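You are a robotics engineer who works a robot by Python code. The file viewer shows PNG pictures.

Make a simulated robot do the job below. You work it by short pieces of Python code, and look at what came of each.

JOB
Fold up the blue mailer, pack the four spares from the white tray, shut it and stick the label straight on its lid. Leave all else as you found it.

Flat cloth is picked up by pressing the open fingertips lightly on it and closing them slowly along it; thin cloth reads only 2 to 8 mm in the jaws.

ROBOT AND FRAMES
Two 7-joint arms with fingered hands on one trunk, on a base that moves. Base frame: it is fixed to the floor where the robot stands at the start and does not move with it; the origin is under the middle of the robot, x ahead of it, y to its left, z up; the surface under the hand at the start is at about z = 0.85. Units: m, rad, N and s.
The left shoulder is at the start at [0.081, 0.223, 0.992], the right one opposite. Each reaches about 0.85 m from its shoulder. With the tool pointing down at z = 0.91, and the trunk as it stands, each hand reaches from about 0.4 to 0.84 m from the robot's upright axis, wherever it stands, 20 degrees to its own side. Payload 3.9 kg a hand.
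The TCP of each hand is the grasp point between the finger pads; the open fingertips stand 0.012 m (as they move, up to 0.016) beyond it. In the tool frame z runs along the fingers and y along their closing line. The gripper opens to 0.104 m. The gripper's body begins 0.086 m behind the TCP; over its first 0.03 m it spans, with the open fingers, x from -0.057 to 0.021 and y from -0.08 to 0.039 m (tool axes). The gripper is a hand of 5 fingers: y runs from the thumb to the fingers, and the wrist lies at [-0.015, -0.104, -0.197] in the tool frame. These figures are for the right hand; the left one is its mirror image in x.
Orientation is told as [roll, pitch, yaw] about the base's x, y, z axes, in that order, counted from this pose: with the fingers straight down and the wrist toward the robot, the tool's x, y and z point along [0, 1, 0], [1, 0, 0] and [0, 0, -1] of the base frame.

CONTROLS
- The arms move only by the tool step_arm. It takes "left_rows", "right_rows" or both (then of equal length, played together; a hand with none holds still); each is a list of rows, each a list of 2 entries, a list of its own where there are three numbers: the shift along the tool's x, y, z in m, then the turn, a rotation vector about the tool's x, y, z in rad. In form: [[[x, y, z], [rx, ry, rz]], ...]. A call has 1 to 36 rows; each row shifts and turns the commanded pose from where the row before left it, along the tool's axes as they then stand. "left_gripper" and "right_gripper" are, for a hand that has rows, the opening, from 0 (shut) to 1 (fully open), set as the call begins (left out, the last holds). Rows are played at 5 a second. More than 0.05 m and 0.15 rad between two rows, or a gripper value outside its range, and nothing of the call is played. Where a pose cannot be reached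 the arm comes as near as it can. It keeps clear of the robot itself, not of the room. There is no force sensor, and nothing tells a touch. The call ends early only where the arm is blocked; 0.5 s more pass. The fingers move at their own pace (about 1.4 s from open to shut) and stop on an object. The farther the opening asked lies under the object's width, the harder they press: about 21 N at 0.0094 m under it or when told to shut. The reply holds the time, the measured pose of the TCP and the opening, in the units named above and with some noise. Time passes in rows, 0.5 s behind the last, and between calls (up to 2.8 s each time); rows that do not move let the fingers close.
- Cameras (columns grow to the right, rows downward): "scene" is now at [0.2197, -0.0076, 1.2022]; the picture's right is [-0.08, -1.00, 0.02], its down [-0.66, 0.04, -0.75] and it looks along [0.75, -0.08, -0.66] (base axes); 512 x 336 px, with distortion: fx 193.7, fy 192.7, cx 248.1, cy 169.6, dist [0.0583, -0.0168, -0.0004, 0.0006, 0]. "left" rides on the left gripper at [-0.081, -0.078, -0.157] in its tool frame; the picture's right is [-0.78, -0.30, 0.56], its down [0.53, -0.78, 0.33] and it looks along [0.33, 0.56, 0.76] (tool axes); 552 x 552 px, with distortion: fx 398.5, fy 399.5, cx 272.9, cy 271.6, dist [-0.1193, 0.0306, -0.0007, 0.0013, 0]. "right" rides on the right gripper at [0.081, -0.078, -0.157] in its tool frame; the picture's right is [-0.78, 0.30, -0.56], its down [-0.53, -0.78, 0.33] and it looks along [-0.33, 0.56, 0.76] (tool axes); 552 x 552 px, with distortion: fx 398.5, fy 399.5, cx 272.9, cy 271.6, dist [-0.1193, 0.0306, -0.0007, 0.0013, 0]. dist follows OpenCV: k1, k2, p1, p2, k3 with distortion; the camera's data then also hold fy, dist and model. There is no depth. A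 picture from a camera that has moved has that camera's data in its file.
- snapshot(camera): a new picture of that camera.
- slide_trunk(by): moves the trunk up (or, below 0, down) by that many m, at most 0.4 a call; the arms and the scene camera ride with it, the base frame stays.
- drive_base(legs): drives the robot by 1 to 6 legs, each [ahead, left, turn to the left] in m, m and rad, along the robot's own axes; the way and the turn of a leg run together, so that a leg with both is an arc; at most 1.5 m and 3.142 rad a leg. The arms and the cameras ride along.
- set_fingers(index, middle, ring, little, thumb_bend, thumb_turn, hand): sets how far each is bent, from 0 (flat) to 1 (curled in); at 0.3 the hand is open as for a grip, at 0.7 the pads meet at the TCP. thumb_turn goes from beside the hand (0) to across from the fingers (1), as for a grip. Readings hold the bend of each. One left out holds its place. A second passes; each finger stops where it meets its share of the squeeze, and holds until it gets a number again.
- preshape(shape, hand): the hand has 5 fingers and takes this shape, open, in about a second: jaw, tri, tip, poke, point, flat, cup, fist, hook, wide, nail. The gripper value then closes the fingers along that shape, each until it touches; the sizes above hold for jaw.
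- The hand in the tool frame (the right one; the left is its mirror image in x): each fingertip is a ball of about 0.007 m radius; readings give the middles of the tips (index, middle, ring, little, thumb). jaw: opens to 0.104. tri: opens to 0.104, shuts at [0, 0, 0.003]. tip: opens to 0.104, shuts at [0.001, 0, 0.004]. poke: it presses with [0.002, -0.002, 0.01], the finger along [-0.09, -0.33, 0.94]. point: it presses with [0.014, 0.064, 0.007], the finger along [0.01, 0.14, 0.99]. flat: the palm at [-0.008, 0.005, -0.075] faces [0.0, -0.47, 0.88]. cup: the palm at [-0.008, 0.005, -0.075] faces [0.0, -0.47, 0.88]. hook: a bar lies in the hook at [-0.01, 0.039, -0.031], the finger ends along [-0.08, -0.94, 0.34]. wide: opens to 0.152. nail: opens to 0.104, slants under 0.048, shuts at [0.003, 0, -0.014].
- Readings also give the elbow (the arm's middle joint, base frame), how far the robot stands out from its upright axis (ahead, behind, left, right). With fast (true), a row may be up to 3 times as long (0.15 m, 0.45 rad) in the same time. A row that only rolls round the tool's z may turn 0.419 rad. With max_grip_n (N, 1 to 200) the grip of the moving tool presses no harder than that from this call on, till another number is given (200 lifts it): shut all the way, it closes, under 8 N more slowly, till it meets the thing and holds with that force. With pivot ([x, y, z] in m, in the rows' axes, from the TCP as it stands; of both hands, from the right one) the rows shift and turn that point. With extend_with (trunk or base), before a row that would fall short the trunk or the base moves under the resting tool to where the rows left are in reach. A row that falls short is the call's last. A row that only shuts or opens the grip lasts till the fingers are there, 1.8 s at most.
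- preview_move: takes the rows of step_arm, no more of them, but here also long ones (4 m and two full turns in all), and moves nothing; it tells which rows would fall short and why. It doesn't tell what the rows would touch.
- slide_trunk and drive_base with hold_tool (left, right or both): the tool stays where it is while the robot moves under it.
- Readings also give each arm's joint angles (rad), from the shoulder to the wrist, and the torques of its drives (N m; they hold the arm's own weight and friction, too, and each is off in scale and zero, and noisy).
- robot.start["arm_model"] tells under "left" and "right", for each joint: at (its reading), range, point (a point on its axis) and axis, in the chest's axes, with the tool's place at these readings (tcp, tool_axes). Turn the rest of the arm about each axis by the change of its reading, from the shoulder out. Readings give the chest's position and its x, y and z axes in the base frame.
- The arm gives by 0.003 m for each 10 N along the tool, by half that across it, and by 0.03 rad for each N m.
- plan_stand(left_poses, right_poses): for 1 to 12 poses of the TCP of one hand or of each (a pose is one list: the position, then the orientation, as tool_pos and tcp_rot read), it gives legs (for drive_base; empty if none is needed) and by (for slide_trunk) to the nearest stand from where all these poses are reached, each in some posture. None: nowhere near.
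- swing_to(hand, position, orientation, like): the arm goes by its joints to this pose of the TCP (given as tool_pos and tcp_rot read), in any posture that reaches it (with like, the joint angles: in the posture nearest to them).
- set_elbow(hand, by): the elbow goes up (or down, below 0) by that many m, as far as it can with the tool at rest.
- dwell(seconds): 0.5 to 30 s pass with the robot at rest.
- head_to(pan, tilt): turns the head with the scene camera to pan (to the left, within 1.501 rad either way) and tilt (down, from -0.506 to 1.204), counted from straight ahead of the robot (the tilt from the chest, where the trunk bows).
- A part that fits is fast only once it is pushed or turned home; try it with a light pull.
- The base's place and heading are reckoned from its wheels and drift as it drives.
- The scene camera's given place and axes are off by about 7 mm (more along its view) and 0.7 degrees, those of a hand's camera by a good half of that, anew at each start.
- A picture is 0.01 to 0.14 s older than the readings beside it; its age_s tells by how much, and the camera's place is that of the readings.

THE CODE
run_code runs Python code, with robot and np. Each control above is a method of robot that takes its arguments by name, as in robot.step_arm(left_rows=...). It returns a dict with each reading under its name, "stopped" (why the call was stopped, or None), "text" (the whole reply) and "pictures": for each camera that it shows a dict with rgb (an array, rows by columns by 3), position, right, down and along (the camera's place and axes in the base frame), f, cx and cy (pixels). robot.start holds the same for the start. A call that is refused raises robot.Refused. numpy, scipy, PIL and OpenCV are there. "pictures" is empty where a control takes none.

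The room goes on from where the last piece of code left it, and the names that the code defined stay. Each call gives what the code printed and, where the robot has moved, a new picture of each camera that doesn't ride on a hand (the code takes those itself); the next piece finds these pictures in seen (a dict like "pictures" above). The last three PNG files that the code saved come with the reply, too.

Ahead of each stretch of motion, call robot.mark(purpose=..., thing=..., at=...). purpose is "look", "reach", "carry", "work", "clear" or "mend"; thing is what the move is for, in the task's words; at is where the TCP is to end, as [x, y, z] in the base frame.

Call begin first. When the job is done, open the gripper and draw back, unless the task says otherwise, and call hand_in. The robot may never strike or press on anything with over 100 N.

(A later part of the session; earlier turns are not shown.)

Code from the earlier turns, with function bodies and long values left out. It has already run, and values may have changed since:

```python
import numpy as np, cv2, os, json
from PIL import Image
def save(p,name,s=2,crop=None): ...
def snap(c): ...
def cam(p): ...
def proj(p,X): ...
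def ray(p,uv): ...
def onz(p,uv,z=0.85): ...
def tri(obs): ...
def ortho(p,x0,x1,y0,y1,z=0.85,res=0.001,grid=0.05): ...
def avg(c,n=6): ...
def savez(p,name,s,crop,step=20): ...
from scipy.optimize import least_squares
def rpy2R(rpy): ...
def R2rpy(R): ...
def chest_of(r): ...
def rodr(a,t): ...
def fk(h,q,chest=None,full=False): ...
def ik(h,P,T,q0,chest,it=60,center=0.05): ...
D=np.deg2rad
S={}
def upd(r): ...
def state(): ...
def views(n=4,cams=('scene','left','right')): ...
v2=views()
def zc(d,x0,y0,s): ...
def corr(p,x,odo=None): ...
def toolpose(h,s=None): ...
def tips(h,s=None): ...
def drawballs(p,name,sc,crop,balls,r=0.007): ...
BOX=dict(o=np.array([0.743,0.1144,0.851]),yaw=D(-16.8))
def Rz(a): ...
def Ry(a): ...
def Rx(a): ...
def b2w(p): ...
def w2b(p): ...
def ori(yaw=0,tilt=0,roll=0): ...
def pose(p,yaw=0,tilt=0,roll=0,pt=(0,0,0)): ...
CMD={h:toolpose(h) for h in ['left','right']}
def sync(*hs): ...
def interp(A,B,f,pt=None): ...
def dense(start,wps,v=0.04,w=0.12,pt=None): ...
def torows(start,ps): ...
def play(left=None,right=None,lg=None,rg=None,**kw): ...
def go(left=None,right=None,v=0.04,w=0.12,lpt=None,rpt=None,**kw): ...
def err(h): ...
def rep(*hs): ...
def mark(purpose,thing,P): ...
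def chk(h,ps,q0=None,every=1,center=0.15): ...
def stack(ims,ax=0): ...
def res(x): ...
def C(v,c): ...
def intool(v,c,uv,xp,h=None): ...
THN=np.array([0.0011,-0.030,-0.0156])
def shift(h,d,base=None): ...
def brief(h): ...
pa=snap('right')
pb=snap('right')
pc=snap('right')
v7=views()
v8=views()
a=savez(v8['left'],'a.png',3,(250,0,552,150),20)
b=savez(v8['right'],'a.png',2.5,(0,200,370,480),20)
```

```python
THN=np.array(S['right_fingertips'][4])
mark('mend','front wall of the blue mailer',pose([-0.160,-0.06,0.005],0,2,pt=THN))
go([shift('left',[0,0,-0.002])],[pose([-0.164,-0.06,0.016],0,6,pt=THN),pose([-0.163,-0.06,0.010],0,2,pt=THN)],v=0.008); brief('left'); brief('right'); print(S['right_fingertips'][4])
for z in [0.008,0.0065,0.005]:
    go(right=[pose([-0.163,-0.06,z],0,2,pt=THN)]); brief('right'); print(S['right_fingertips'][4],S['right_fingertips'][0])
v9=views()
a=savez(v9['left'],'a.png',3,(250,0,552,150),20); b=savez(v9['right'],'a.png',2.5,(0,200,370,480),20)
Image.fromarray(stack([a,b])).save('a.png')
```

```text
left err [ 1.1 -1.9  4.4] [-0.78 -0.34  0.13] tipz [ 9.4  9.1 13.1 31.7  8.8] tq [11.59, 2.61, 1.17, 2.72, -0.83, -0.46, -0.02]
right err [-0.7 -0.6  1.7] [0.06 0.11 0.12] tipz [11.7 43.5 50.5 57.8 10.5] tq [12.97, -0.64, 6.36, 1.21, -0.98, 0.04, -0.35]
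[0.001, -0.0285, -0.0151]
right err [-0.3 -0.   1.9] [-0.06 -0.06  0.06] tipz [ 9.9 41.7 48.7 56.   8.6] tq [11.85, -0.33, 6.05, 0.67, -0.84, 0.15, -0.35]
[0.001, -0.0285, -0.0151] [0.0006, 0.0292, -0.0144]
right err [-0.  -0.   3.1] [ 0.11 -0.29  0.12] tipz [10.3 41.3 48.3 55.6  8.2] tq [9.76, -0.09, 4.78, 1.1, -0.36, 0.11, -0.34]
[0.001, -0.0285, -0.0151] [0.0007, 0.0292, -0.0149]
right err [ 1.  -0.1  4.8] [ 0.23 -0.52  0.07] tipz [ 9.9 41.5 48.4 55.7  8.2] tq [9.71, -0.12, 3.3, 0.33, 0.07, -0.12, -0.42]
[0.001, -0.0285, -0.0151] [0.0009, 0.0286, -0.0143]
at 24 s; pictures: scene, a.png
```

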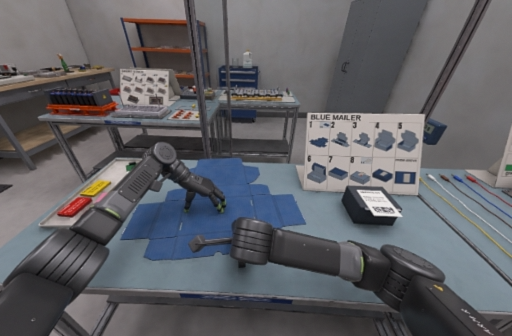

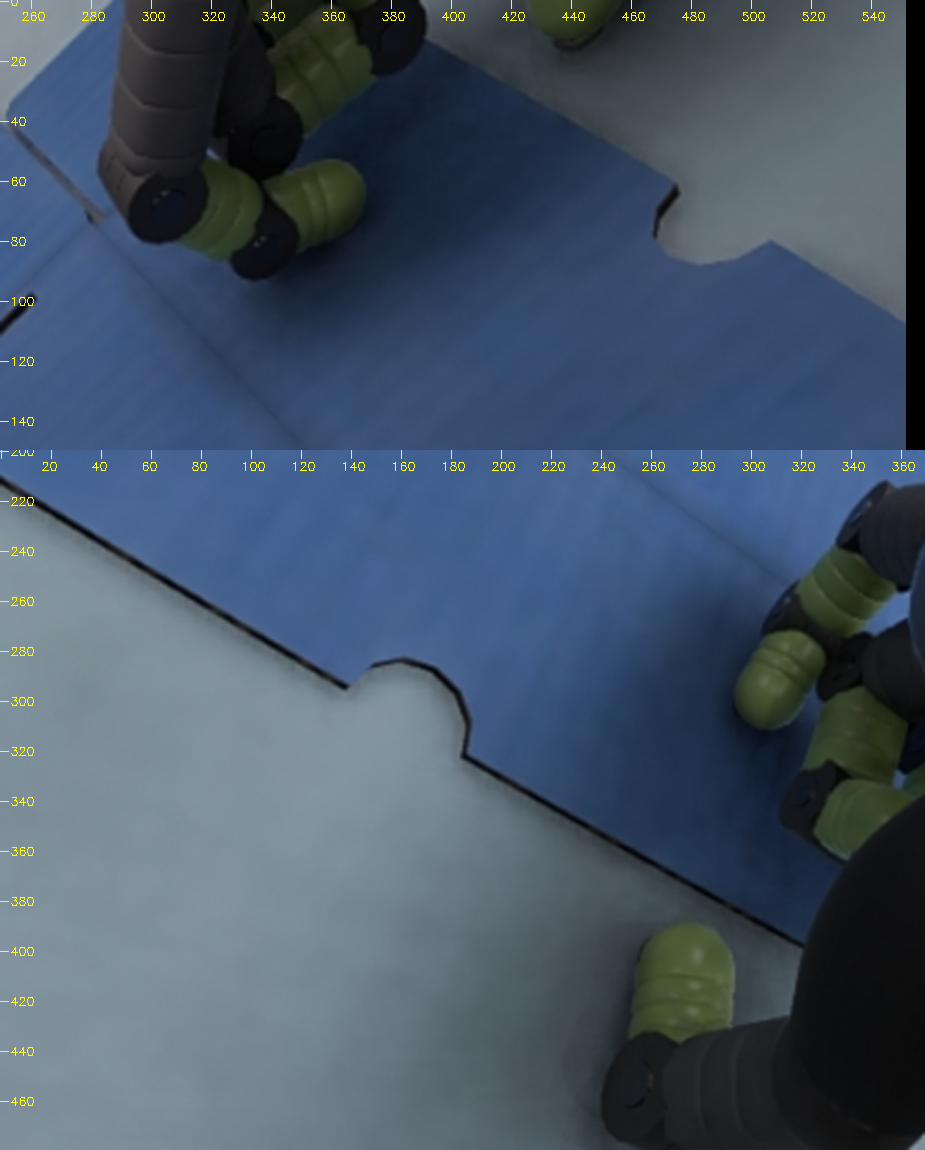

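```python
def tf(h='right'): print('   f',S[h+'_fingertips'][4],S[h+'_fingertips'][0],'th',np.round(w2b(tips(h))[4]*1000,1))
go(right=[pose([-0.162,-0.06,0.0035],0,7,pt=THN)],w=0.04); brief('right'); tf()
pa=snap('left')
go(right=[pose([-0.156,-0.06,0.0035],0,7,pt=THN)],v=0.003); brief('right'); tf()
pb=snap('left')
go(right=[pose([-0.151,-0.06,0.0035],0,7,pt=THN)],v=0.0025); brief('right'); tf()
pc=snap('left')
Image.fromarray(stack([savez(p,'a.png',7,(380,0,530,90 if p is pc else 45),10) for p in (pa,pb,pc)])).save('a.png')
savez(snap('right'),'b.png',2.5,(0,200,370,480),20);
```

```text
right err [-1.5 -0.4  4.4] [-0.06  0.47  0.11] tipz [ 9.8 41.6 48.3 55.6  6. ] tq [8.95, 0.19, 3.74, -0.89, -0.15, -0.12, -0.38]
   f [-0.0004, -0.0307, -0.0146] [0.0007, 0.0307, -0.0114] th [-165.9  -62.3    6. ]
right err [-4.2 -0.6  6.2] [-0.06  0.58  0.11] tipz [14.1 43.4 50.2 57.5  8.3] tq [9.66, 0.9, 4.23, -1.57, -1.08, 0.33, -0.41]
   f [0.001, -0.0309, -0.015] [0.0008, 0.0302, -0.014] th [-162.8  -61.     8.3]
right err [-3.8  1.2  4.8] [-0.06  0.58  0.11] tipz [12.7 42.  48.8 56.1  7. ] tq [10.6, 0.2, 4.12, -1.49, -1.26, 0.43, -0.33]
   f [0.0018, -0.03, -0.015] [0.0008, 0.0302, -0.014] th [-156.5  -58.5    7. ]
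at 27 s; pictures: scene, a.png, b.png
```

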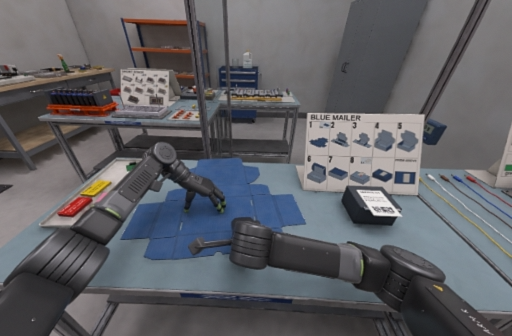

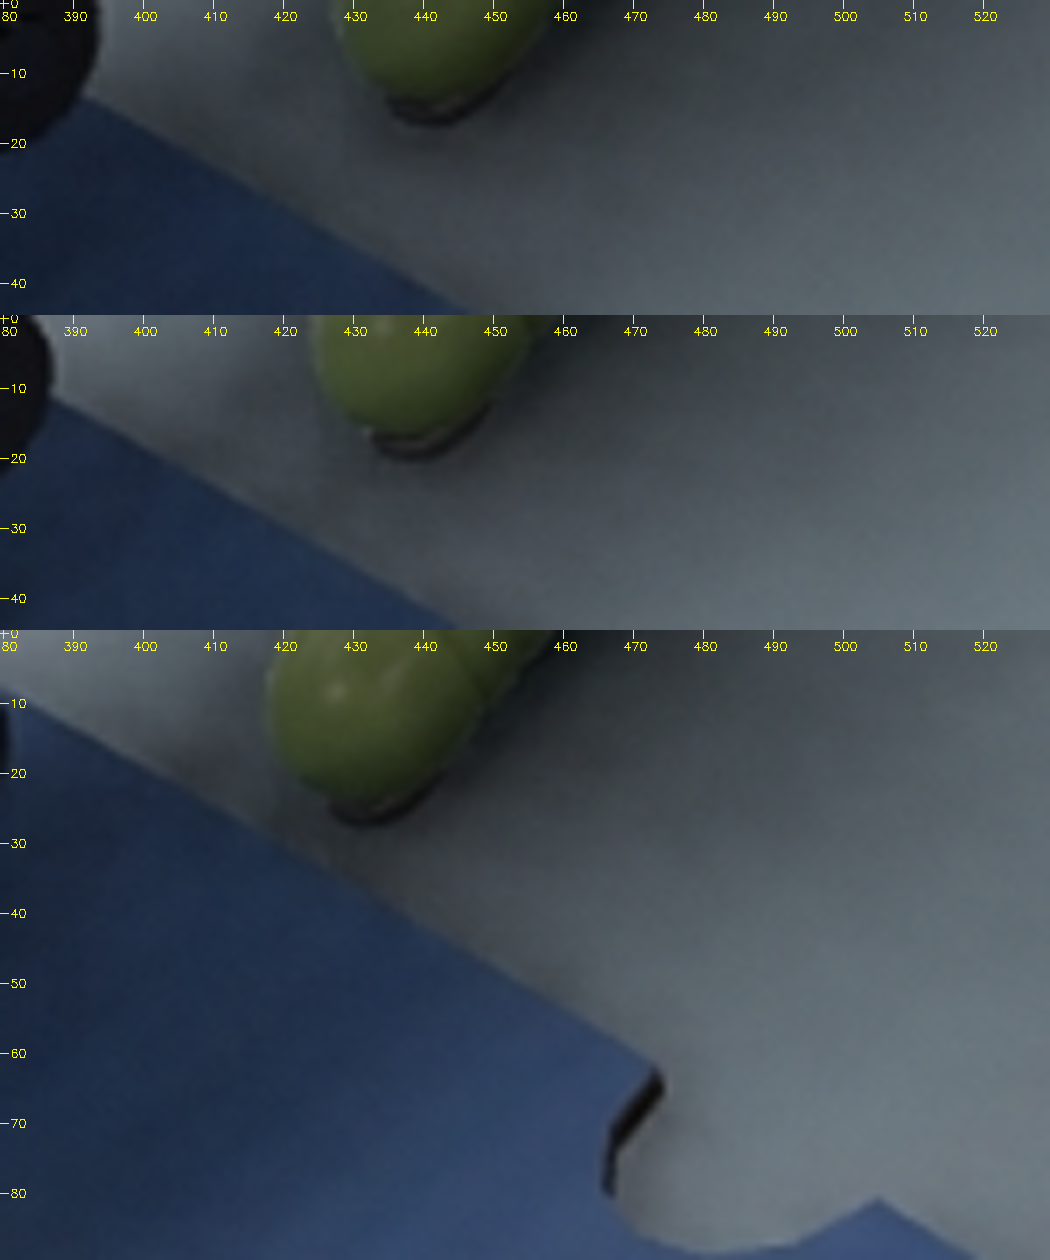

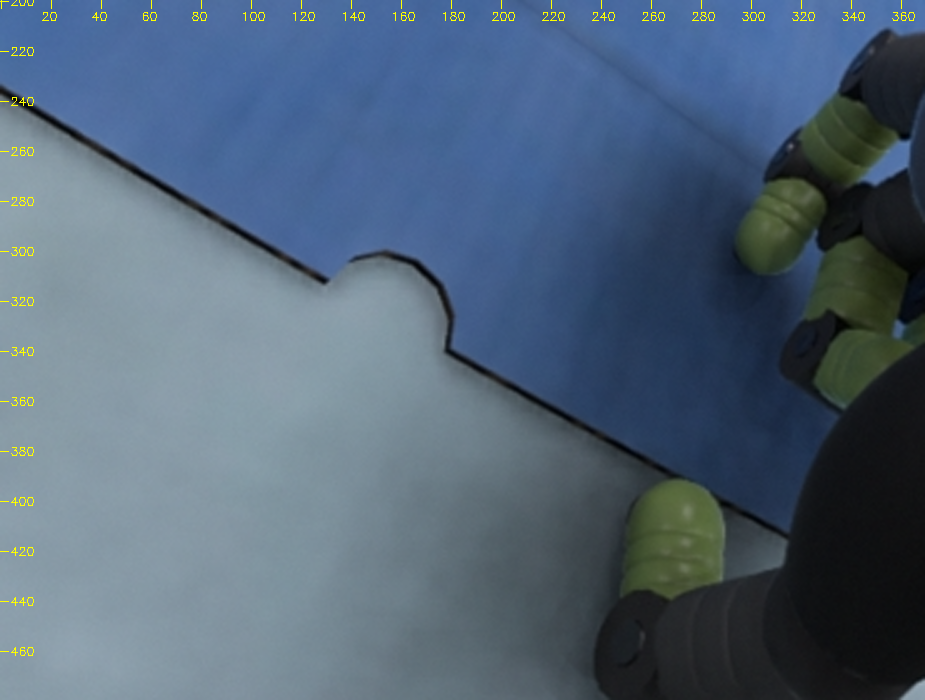

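```python
go(right=[pose([-0.147,-0.06,0.0035],0,7,pt=THN)],v=0.002); brief('right'); tf()
pa=snap('left')
go(right=[pose([-0.144,-0.06,0.0035],0,7,pt=THN)],v=0.0015); brief('right'); tf()
pb=snap('left')
Image.fromarray(stack([savez(p,'a.png',7,(380,0,530,90),10) for p in (pa,pb)])).save('a.png')
savez(snap('right'),'b.png',2.5,(0,200,370,480),20);
```

```text
right err [-3.4 -0.9  5.2] [-0.06  0.53  0.11] tipz [13.1 42.4 49.1 56.4  7.3] tq [11.14, 1.74, 4.9, -1.84, -1.32, 0.11, -0.35]
   f [0.0018, -0.03, -0.015] [0.0008, 0.0302, -0.014] th [-152.1  -60.6    7.3]
right err [-6.3 -0.1  6. ] [-0.06  0.58  0.11] tipz [13.9 43.2 50.  57.3  7.9] tq [10.72, 2.13, 5.27, -2.91, -2.12, 0.24, -0.39]
   f [0.0008, -0.0308, -0.0148] [0.0008, 0.0302, -0.014] th [-152.8  -60.7    7.9]
at 29 s; pictures: scene, a.png, b.png
```

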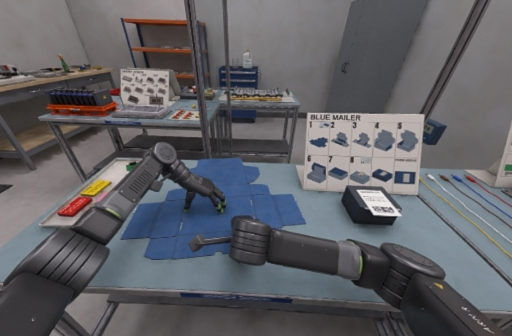

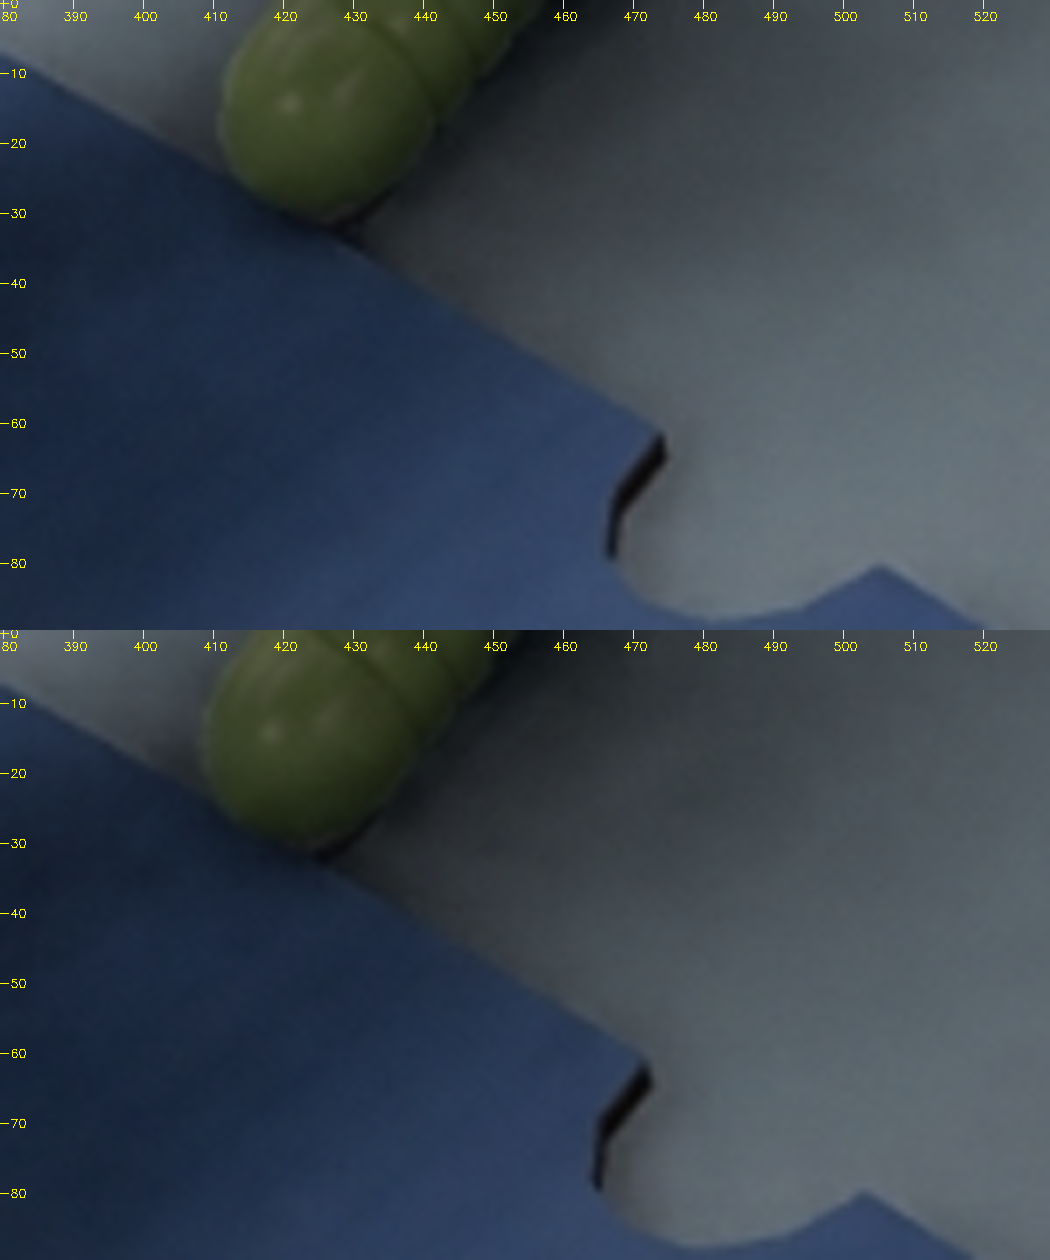

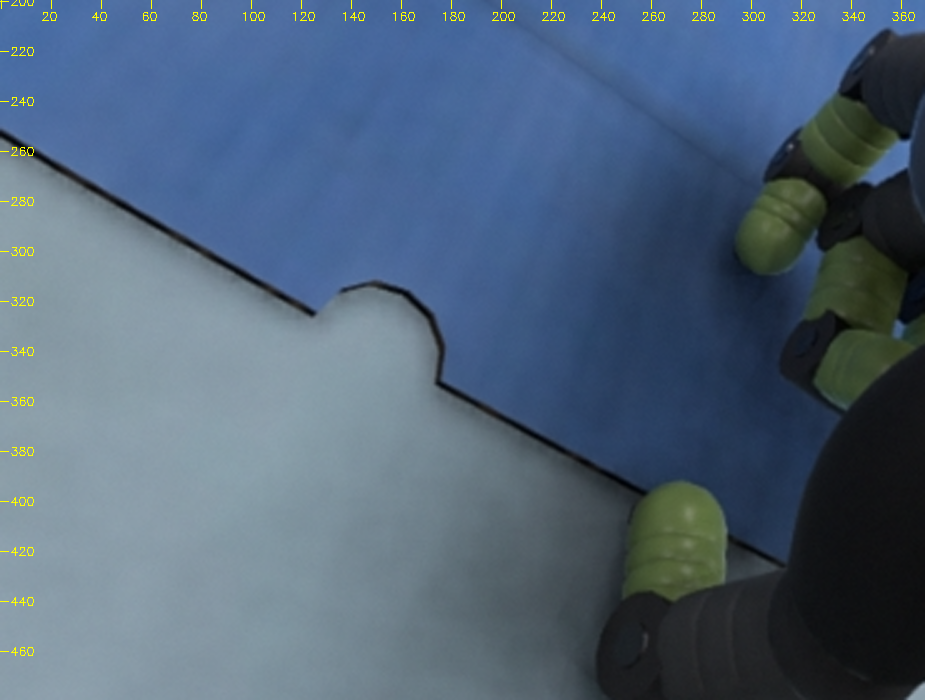

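```python
go(right=[pose([-0.1465,-0.06,0.0085],0,7,pt=THN)],v=0.002); brief('right'); tf()
pa=snap('left')
go(right=[pose([-0.1465,-0.06,0.012],0,7,pt=THN)],v=0.0015); brief('right'); tf()
pb=snap('left')
Image.fromarray(stack([savez(p,'a.png',7,(380,0,530,90),10) for p in (pa,pb)])).save('a.png')
savez(snap('right'),'b.png',2.5,(0,200,370,480),20);
```

```text
right err [-2.6  0.3  1.4] [-0.4   0.41  0.01] tipz [14.4 43.7 50.5 57.8  8.7] tq [14.03, 0.72, 6.72, -0.46, -1.88, 0.45, -0.31]
   f [0.0004, -0.029, -0.0151] [0.0008, 0.0302, -0.014] th [-149.9  -60.6    8.7]
right err [-2.5 -0.6 -1. ] [-0.28  0.24  0.14] tipz [15.6 44.7 51.5 58.8  9.7] tq [14.1, 0.43, 7.55, 0.31, -1.72, 0.41, -0.38]
   f [0.0004, -0.029, -0.0151] [0.0008, 0.0302, -0.014] th [-149.8  -61.6    9.7]
at 31 s; pictures: scene, a.png, b.png
```

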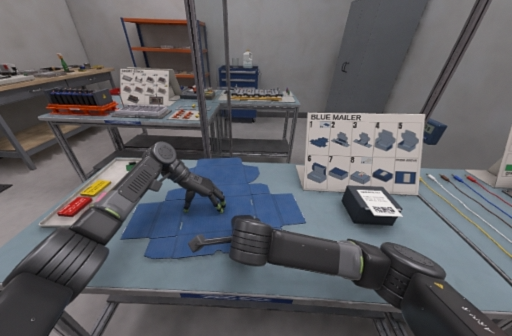

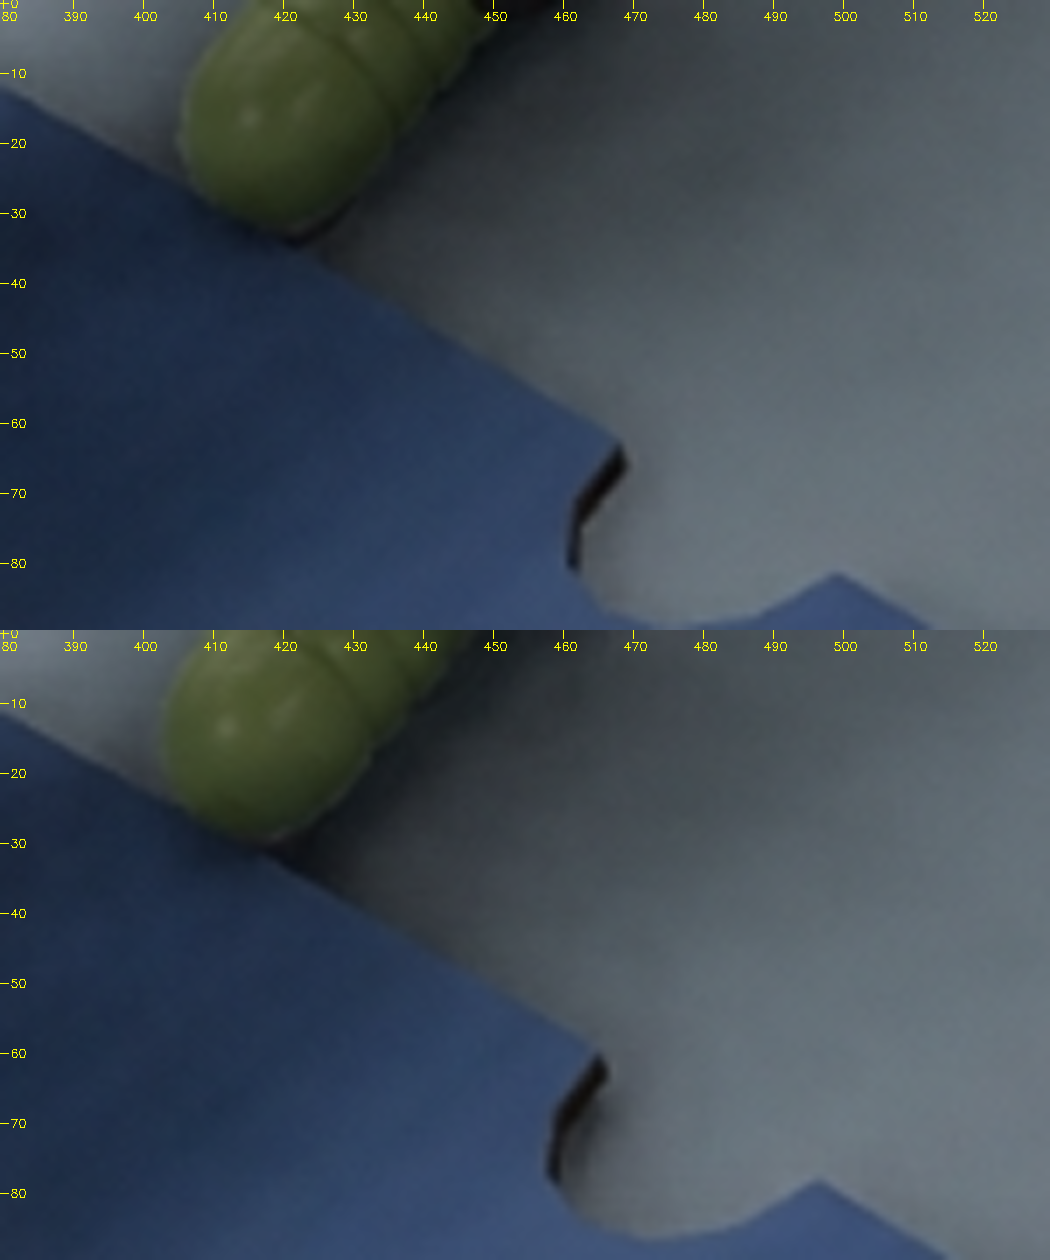

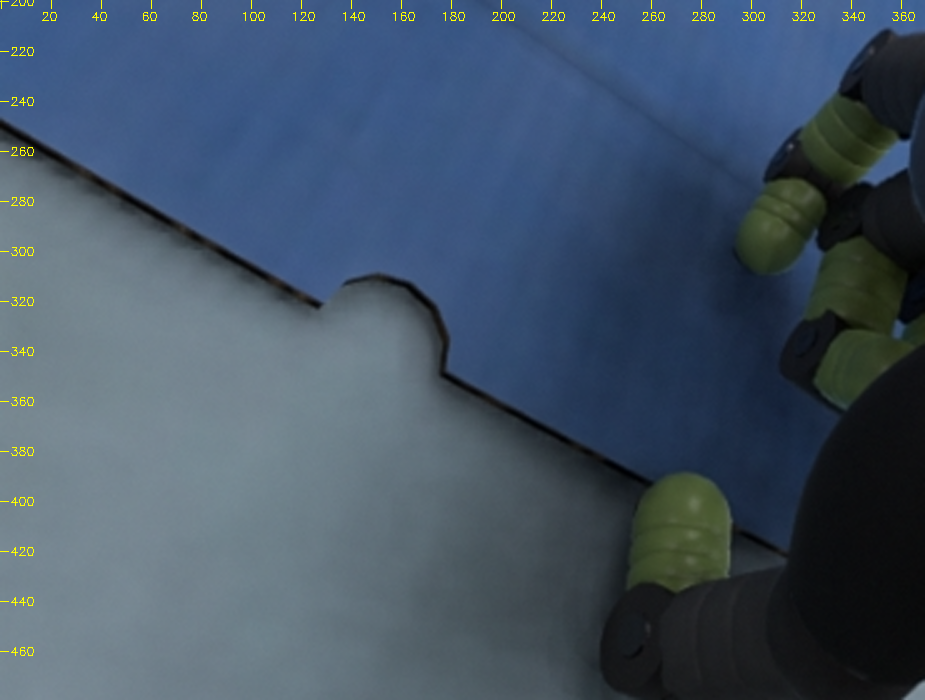

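```python
def about(P,axis_b,pt_b,ang):
    a=Rz(BOX['yaw'])@np.array(axis_b,float); c=b2w(pt_b); R=rodr(a/np.linalg.norm(a),D(ang)); return c+R@(P[0]-c),R@P[1]
A0=CMD['right']
mark('work','front wall of the blue mailer',about(A0,[0,1,0],[-0.0745,0,0.001],20))
play(right=[about(A0,[0,1,0],[-0.0745,0,0.001],a) for a in (2,4.5,7,10,13,16.5,20)]); brief('right'); tf()
v=views()
save(v['left'],'a.png',1.5); save(v['right'],'b.png',1.5)
```

```text
right err [-1.6 -0.4  0.4] [-0.28  0.35  0.13] tipz [20.7 60.9 69.  76.1 35.5] tq [14.85, -1.64, 6.69, 1.01, -0.67, 0.18, -0.48]
   f [0.0004, -0.029, -0.0151] [0.0008, 0.0302, -0.014] th [-141.1  -61.3   35.5]
at 33 s; pictures: scene, a.png, b.png
```

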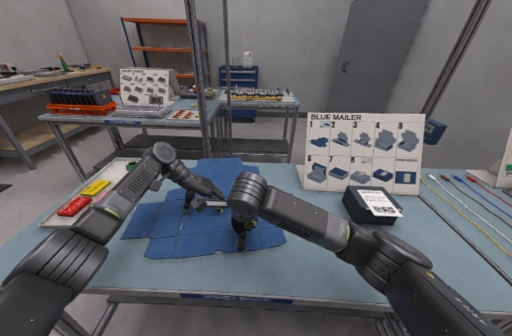

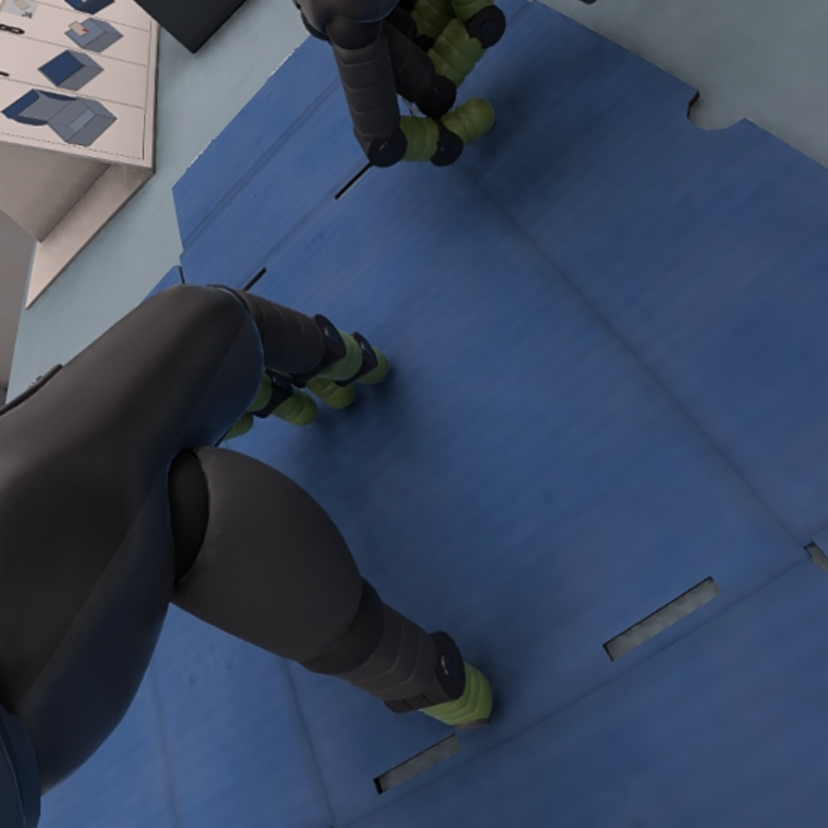

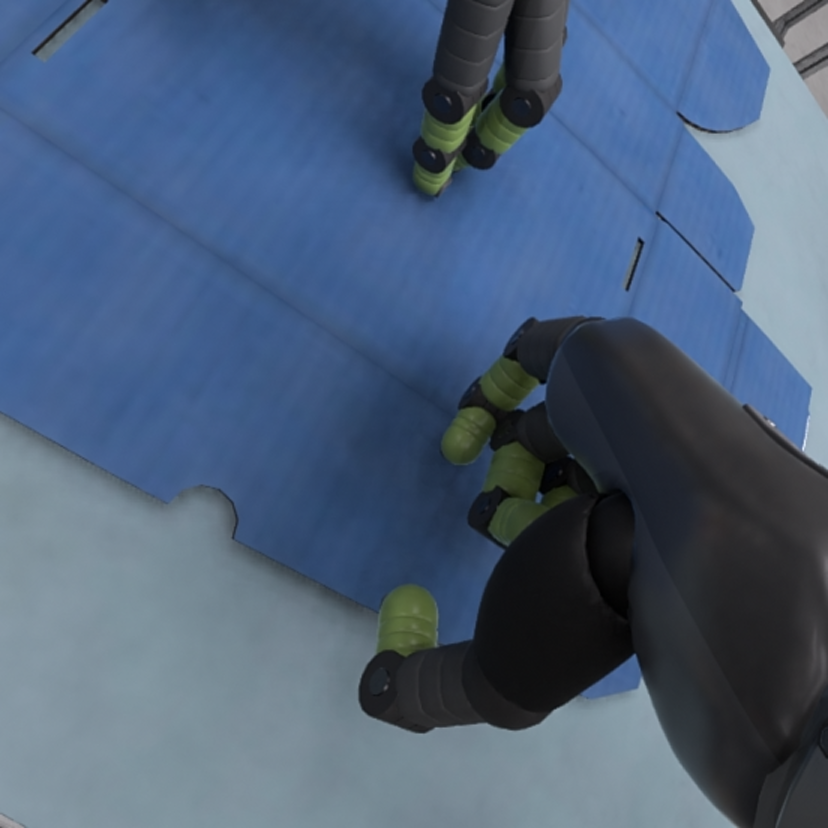

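```python
Image.fromarray(stack([savez(p,'a.png',7,(380,0,530,90),10) for p in (pb,v['left'])])).save('a.png')
savez(v['right'],'b.png',4,(0,250,300,430),20);
Image.fromarray(stack([savez(p,'c.png',4,(230,330,552,552),20) for p in (v9['left'],v['left'])],1)).save('c.png')
```

```text
at 33 s; pictures: a.png, b.png
```

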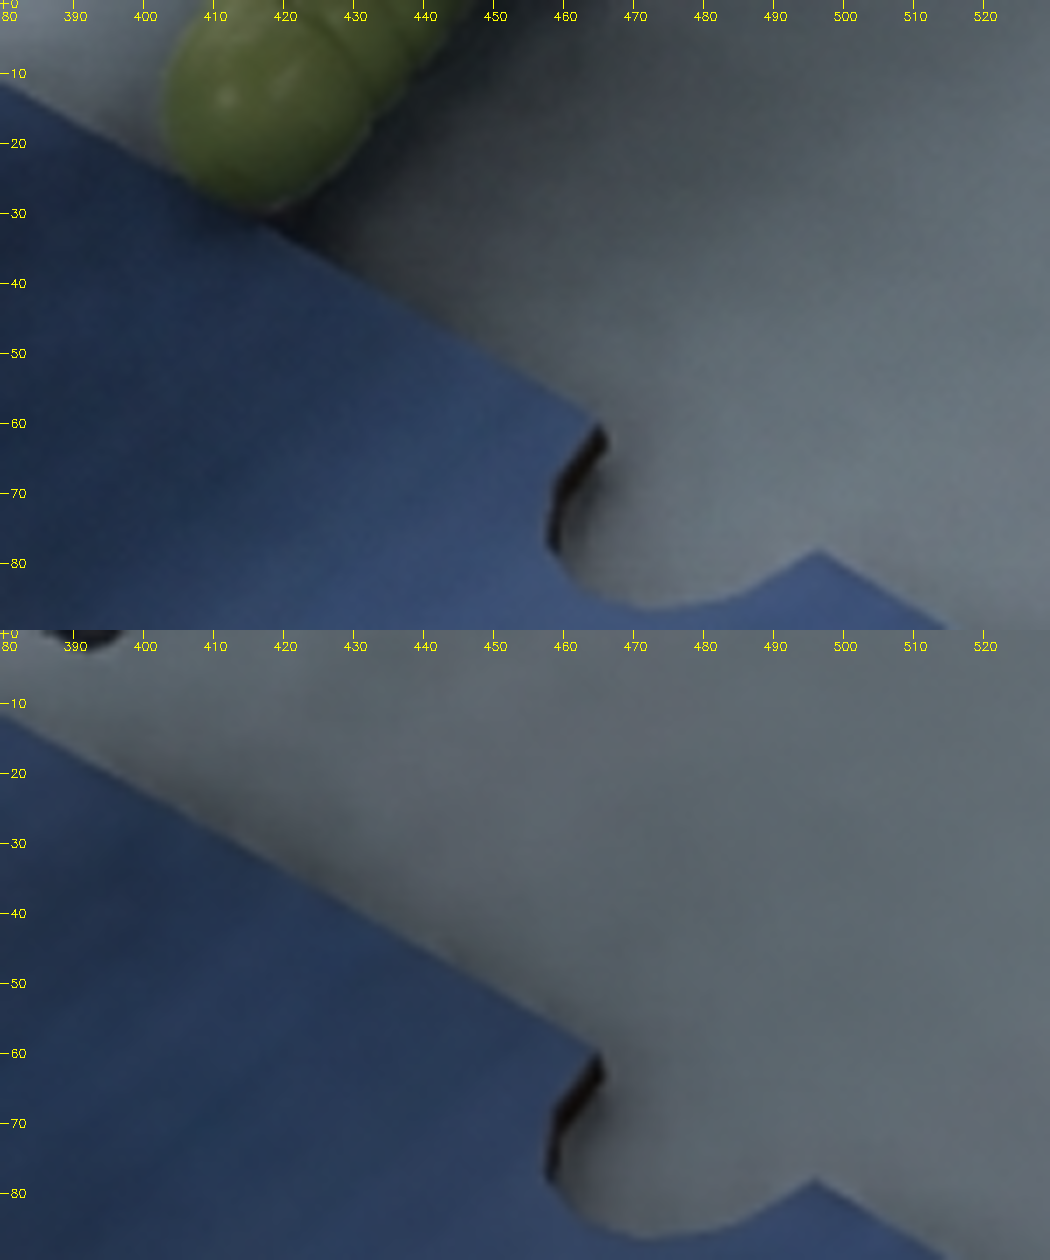

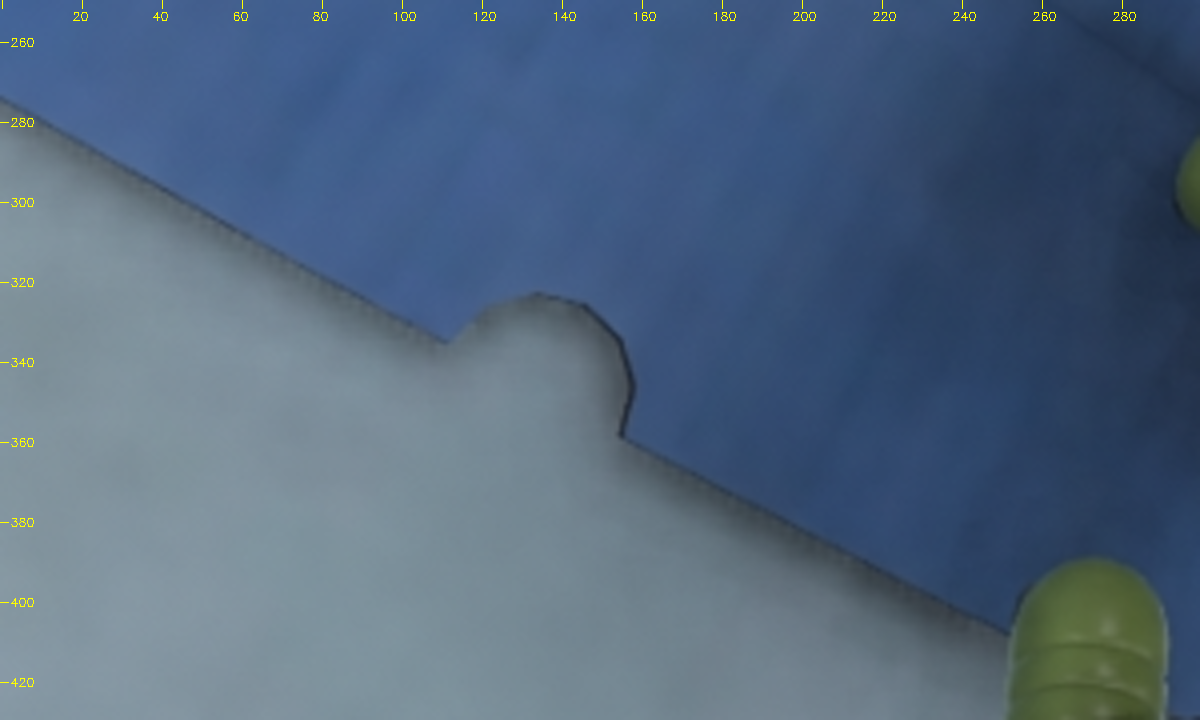

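```python
def orthob(p,x0,x1,y0,y1,z=0.0015,res=0.0005,grid=0.02):
    xs=np.arange(x1,x0,-res); ys=np.arange(y1,y0,-res)
    X,Y=np.meshgrid(xs,ys,indexing='ij')
    uv=proj(p,b2w(np.stack([X,Y,np.full_like(X,z)],-1))).astype(np.float32)
    im=cv2.remap(p['rgb'],uv[...,0],uv[...,1],cv2.INTER_CUBIC)
    for x in np.arange(np.ceil(x0/grid)*grid,x1,grid):
        r=int(round((x1-x)/res))
        if r<im.shape[0]: im[r,::8]=(255,255,0); cv2.putText(im,'%d'%round(x*1000),(0,r),0,0.4,(255,255,0),1)
    for y in np.arange(np.ceil(y0/grid)*grid,y1,grid):
        c=int(round((y1-y)/res))
        if c<im.shape[1]: im[::8,c]=(255,255,0); cv2.putText(im,'%d'%round(y*1000),(c,12),0,0.4,(255,255,0),1)
    return im
def enh(im,g=1.6): return np.clip((im.astype(float)-im.mean())*g+120,0,255).astype(np.uint8)
Image.fromarray(enh(orthob(C(v2,'right'),-0.17,0.40,-0.30,0.2,res=0.0004))).save('a.png')
Image.fromarray(enh(orthob(C(v2,'left'),-0.12,0.12,0.09,0.30,res=0.0002,grid=0.01))).save('b.png')
```

```text
at 33 s; pictures: a.png, b.png
```

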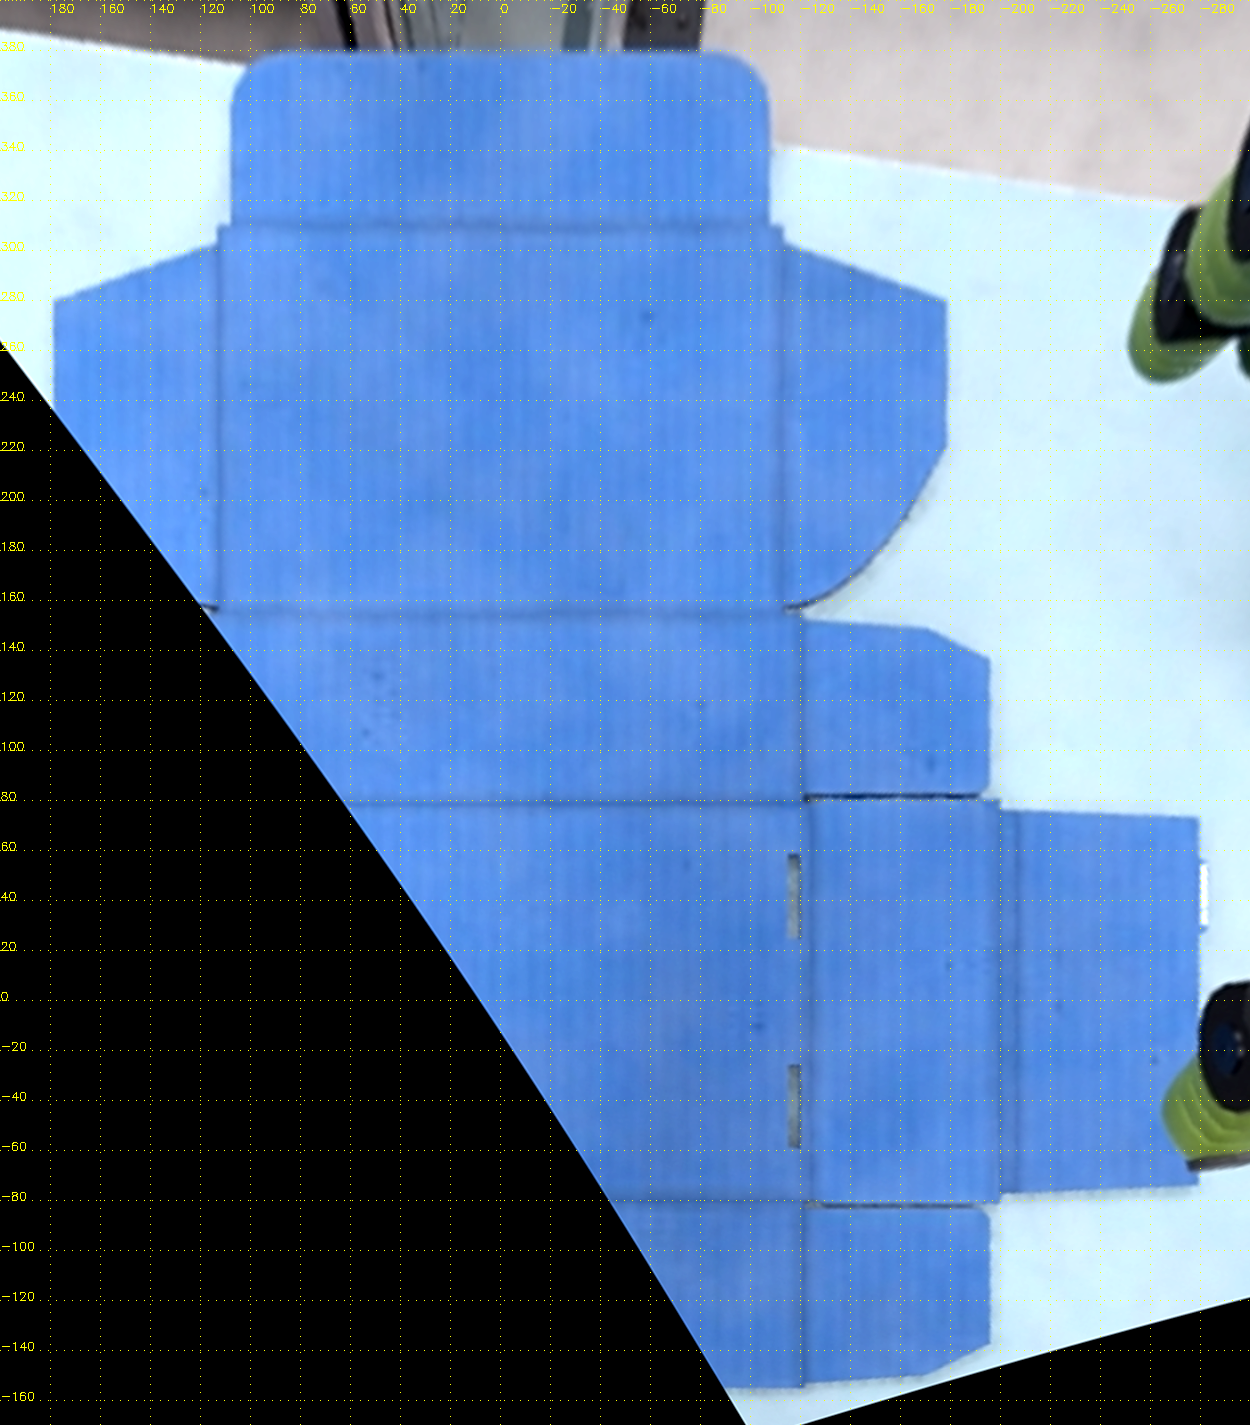

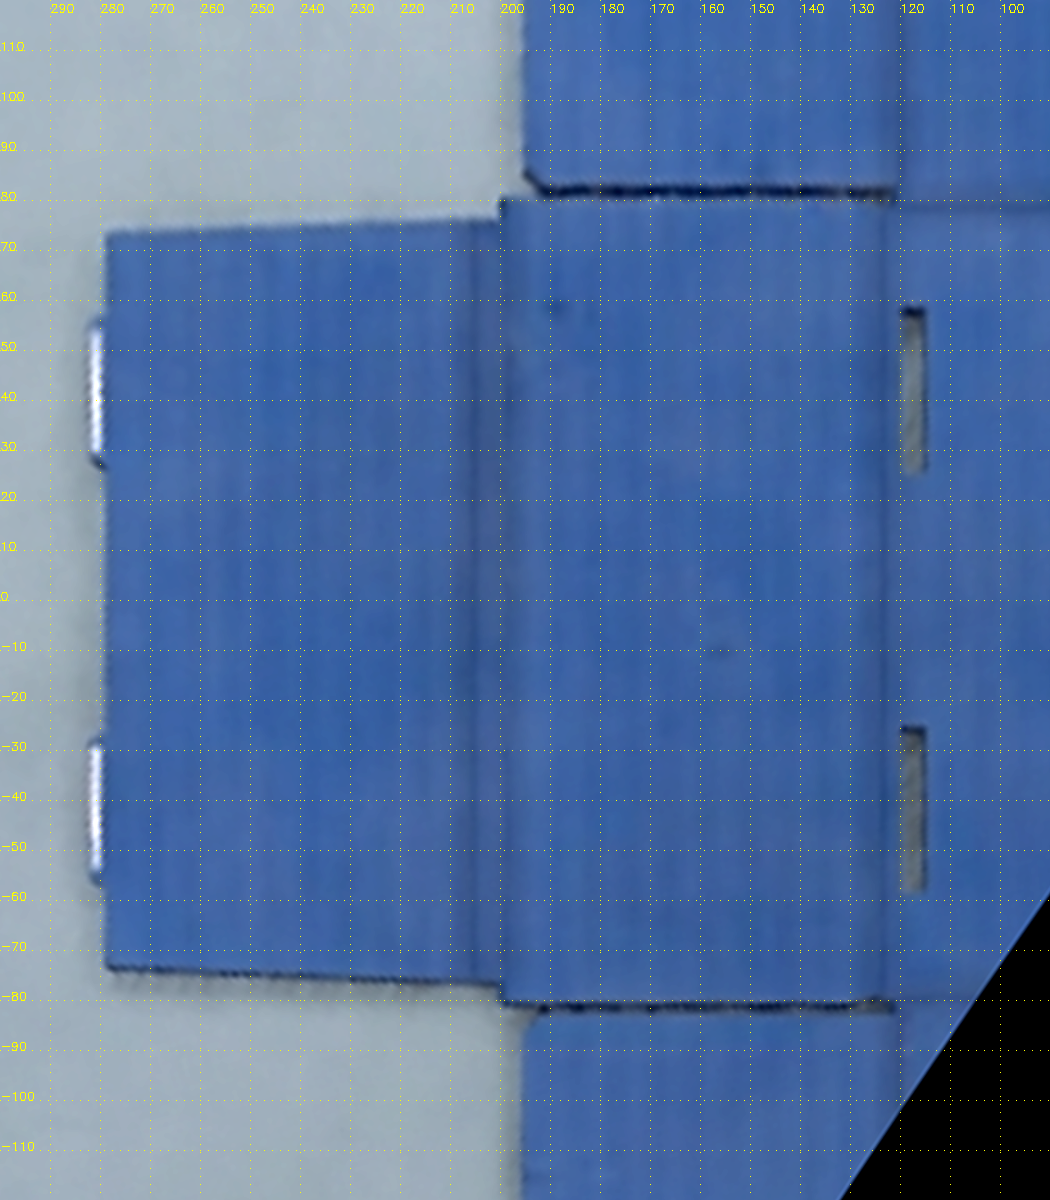

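```python
def mir(poly): return [(x,-y) for x,y in poly]
notch=[(-154.7,11.3),(-149,9.8),(-145,5.6),(-143.4,0),(-145,-5.6),(-149,-9.8),(-154.7,-11.3)]
earF=[(-82.6,120),(-82.6,192),(-85.8,195.1),(-136.6,195.1),(-149.2,170),(-152.7,120)]
earB=[(-x,y) for x,y in earF]
dust=[(157.3,112.5),(159,122),(168,138),(181,152),(200,166),(222.8,178.3),(280,178.3),(303,112.5)]
outer=[(-80.6,123.5),(-80.6,199.5),(80.6,199.5),(80.6,123.5)]
strip=[(-76.6,199.3),(-76.4,205.6),(76.4,205.6),(76.6,199.3)]
inner=[(-76.4,205.6),(-73.3,278.8),(73.3,278.8),(76.4,205.6)]
# name: parent, hinge point, hinge axis (positive = valley fold), polygon
PAN={'base':(None,None,None,[(-79.5,123.5),(79.5,123.5),(79.5,-123.5),(-79.5,-123.5)]),
'F':('base',(-79.5,0),(0,1,0),[(-79.5,120.8),(-154.7,120.8)]+notch+[(-154.7,-120.8),(-79.5,-120.8)]),
'B':('base',(79.5,0),(0,-1,0),[(79.5,120.8),(155.5,120.8),(155.5,-120.8),(79.5,-120.8)]),
'lid':('B',(155.5,0),(0,-1,0),[(155.5,112.8),(310,112.8),(310,-112.8),(155.5,-112.8)]),
'tuck':('lid',(310,0),(0,-1,0),[(310,107.5),(359,107.5),(369,105),(376,98),(379,88),(379,-88),(376,-98),(369,-105),(359,-107.5),(310,-107.5)])}
for s,sg,f in (('L',1,lambda p:p),('R',-1,mir)):
    PAN['eF'+s]=('F',(0,120*sg),(sg,0,0),f(earF)); PAN['eB'+s]=('B',(0,120*sg),(sg,0,0),f(earB)); PAN['d'+s]=('lid',(0,112.5*sg),(sg,0,0),f(dust))
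    PAN['o'+s]=('base',(0,123.5*sg),(sg,0,0),f(outer)); PAN['s'+s]=('o'+s,(0,199.3*sg),(sg,0,0),f(strip)); PAN['i'+s]=('s'+s,(0,205.6*sg),(sg,0,0),f(inner))
SLOTS=[[(a*25.6,b*115),(a*58.4,b*115),(a*58.4,b*119.5),(a*25.6,b*119.5)] for a in (1,-1) for b in (1,-1)]
M={k:0.0 for k in PAN if k!='base'}; M.update(x=0.,y=0.,z=0.,yaw=0.,pit=0.,rol=0.)   # mm, degrees, relative to BOX
def frames(m):
    F={'base':(Rz(D(m['yaw']))@Ry(D(m['pit']))@Rx(D(m['rol'])),np.array([m['x'],m['y'],m['z']],float))}
    for k,(par,hp,ax,_) in PAN.items():
        if par is None: continue
        R,t=F[par]; h=np.array([hp[0],hp[1],0.75]); Rk=rodr(np.array(ax,float),D(m[k])); F[k]=(R@Rk,R@(h-Rk@h)+t)
    return F
def ppt(F,k,xy,z=0.75):
    xy=np.atleast_2d(np.array(xy,float)); R,t=F[k]; return (np.c_[xy,np.full(len(xy),z)]@R.T+t)/1000
def overlay(p,m,sc=2,crop=None,col=(255,80,80),g=1.0):
    crop=crop or (0,0,p['rgb'].shape[1],p['rgb'].shape[0]); x0,y0,x1,y1=crop
    q=dict(p); q['rgb']=np.clip(p['rgb']*g,0,255).astype(np.uint8)
    im=savez(q,'tmp.jpg',sc,crop,20 if sc>=2.5 else 40); F=frames(m)
    for k,poly in [(k,v[3]) for k,v in PAN.items()]+[('base',s) for s in SLOTS]:
        P=np.array(poly+[poly[0]],float)
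        for a,b in zip(P[:-1],P[1:]):
            n=max(2,int(np.linalg.norm(b-a)/3)); uv=proj(p,b2w(ppt(F,k,np.linspace(a,b,n))))
            for u in (uv-[x0,y0]+0.5)*sc:
                if 0<=u[0]<im.shape[1] and 0<=u[1]<im.shape[0]: cv2.circle(im,(int(u[0]),int(u[1])),1 if sc>=1.5 else 0,col,-1)
    return im
def out(name,ims,ax=1): Image.fromarray(stack(ims,ax) if isinstance(ims,list) else ims).save(name)
def fitpts(m,free,obs,show=True):
    # obs: (picture, panel, flat xy, uv[, z])
    def r(x):
        mm=dict(m); mm.update(zip(free,x)); F=frames(mm)
        return np.r_[np.concatenate([proj(o[0],b2w(ppt(F,o[1],o[2],o[4] if len(o)>4 else 0.75)))[0]-o[3] for o in obs]),0.01*(x-x0)]
    x0=np.array([m[k] for k in free],float); s=least_squares(r,x0,loss='soft_l1',f_scale=2); mm=dict(m); mm.update(zip(free,map(float,s.x)))
    if show: print({k:round(mm[k],1) for k in free},'res',np.round(np.linalg.norm(s.fun[:2*len(obs)].reshape(-1,2),axis=1),1))
    return mm
def z2(uv,s,x0=0,y0=0): return np.array([x0+uv[0]/s-0.5,y0+uv[1]/s-0.5])
pl,pr=C(v,'left'),C(v,'right')
obs=[(pl,'base',(-58.4,119.5),z2((719,595),1.5),1.5),(pl,'base',(-58.4,115),z2((712,576),1.5),1.5),(pl,'base',(-25.6,119.5),z2((611,660),1.5),1.5),(pl,'base',(-25.6,115),z2((602,643),1.5),1.5),(pl,'base',(58.4,119.5),z2((379,794),1.5),1.5),(pl,'base',(-25.6,-119.5),z2((335,197),1.5),1.5),(pl,'iR',(73.3,-278.8),z2((172,188),1.5),1.5),
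(pl,'F',(-154.7,-11.3),z2((599,1049-630),7,380,0),1.5),(pl,'F',(-154.7,11.3),z2((815,1178-630),7,380,0),1.5),(pr,'F',(-154.7,11.3),z2((448,344),4,0,250),1.5),(pr,'F',(-154.7,-11.3),z2((620,436),4,0,250),1.5),(pr,'base',(-58.4,115),z2((44,62),1.5),1.5),(pr,'base',(25.6,-119.5),z2((630,292),1.5),1.5),(pr,'dR',(222.8,-178.3),z2((757,122),1.5),1.5)]
M=fitpts(M,['x','y','yaw','F'],obs)
out('a.png',[overlay(pl,M,1.5),overlay(pr,M,1.5)])
```

```text
{'x': 8.3, 'y': -0.6, 'yaw': 1.0, 'F': 0.4} res [4.  2.3 1.1 0.3 1.4 1.5 0.5 0.5 0.4 4.1 3.  1.  4.2 2.3]
at 33 s; pictures: a.png
```

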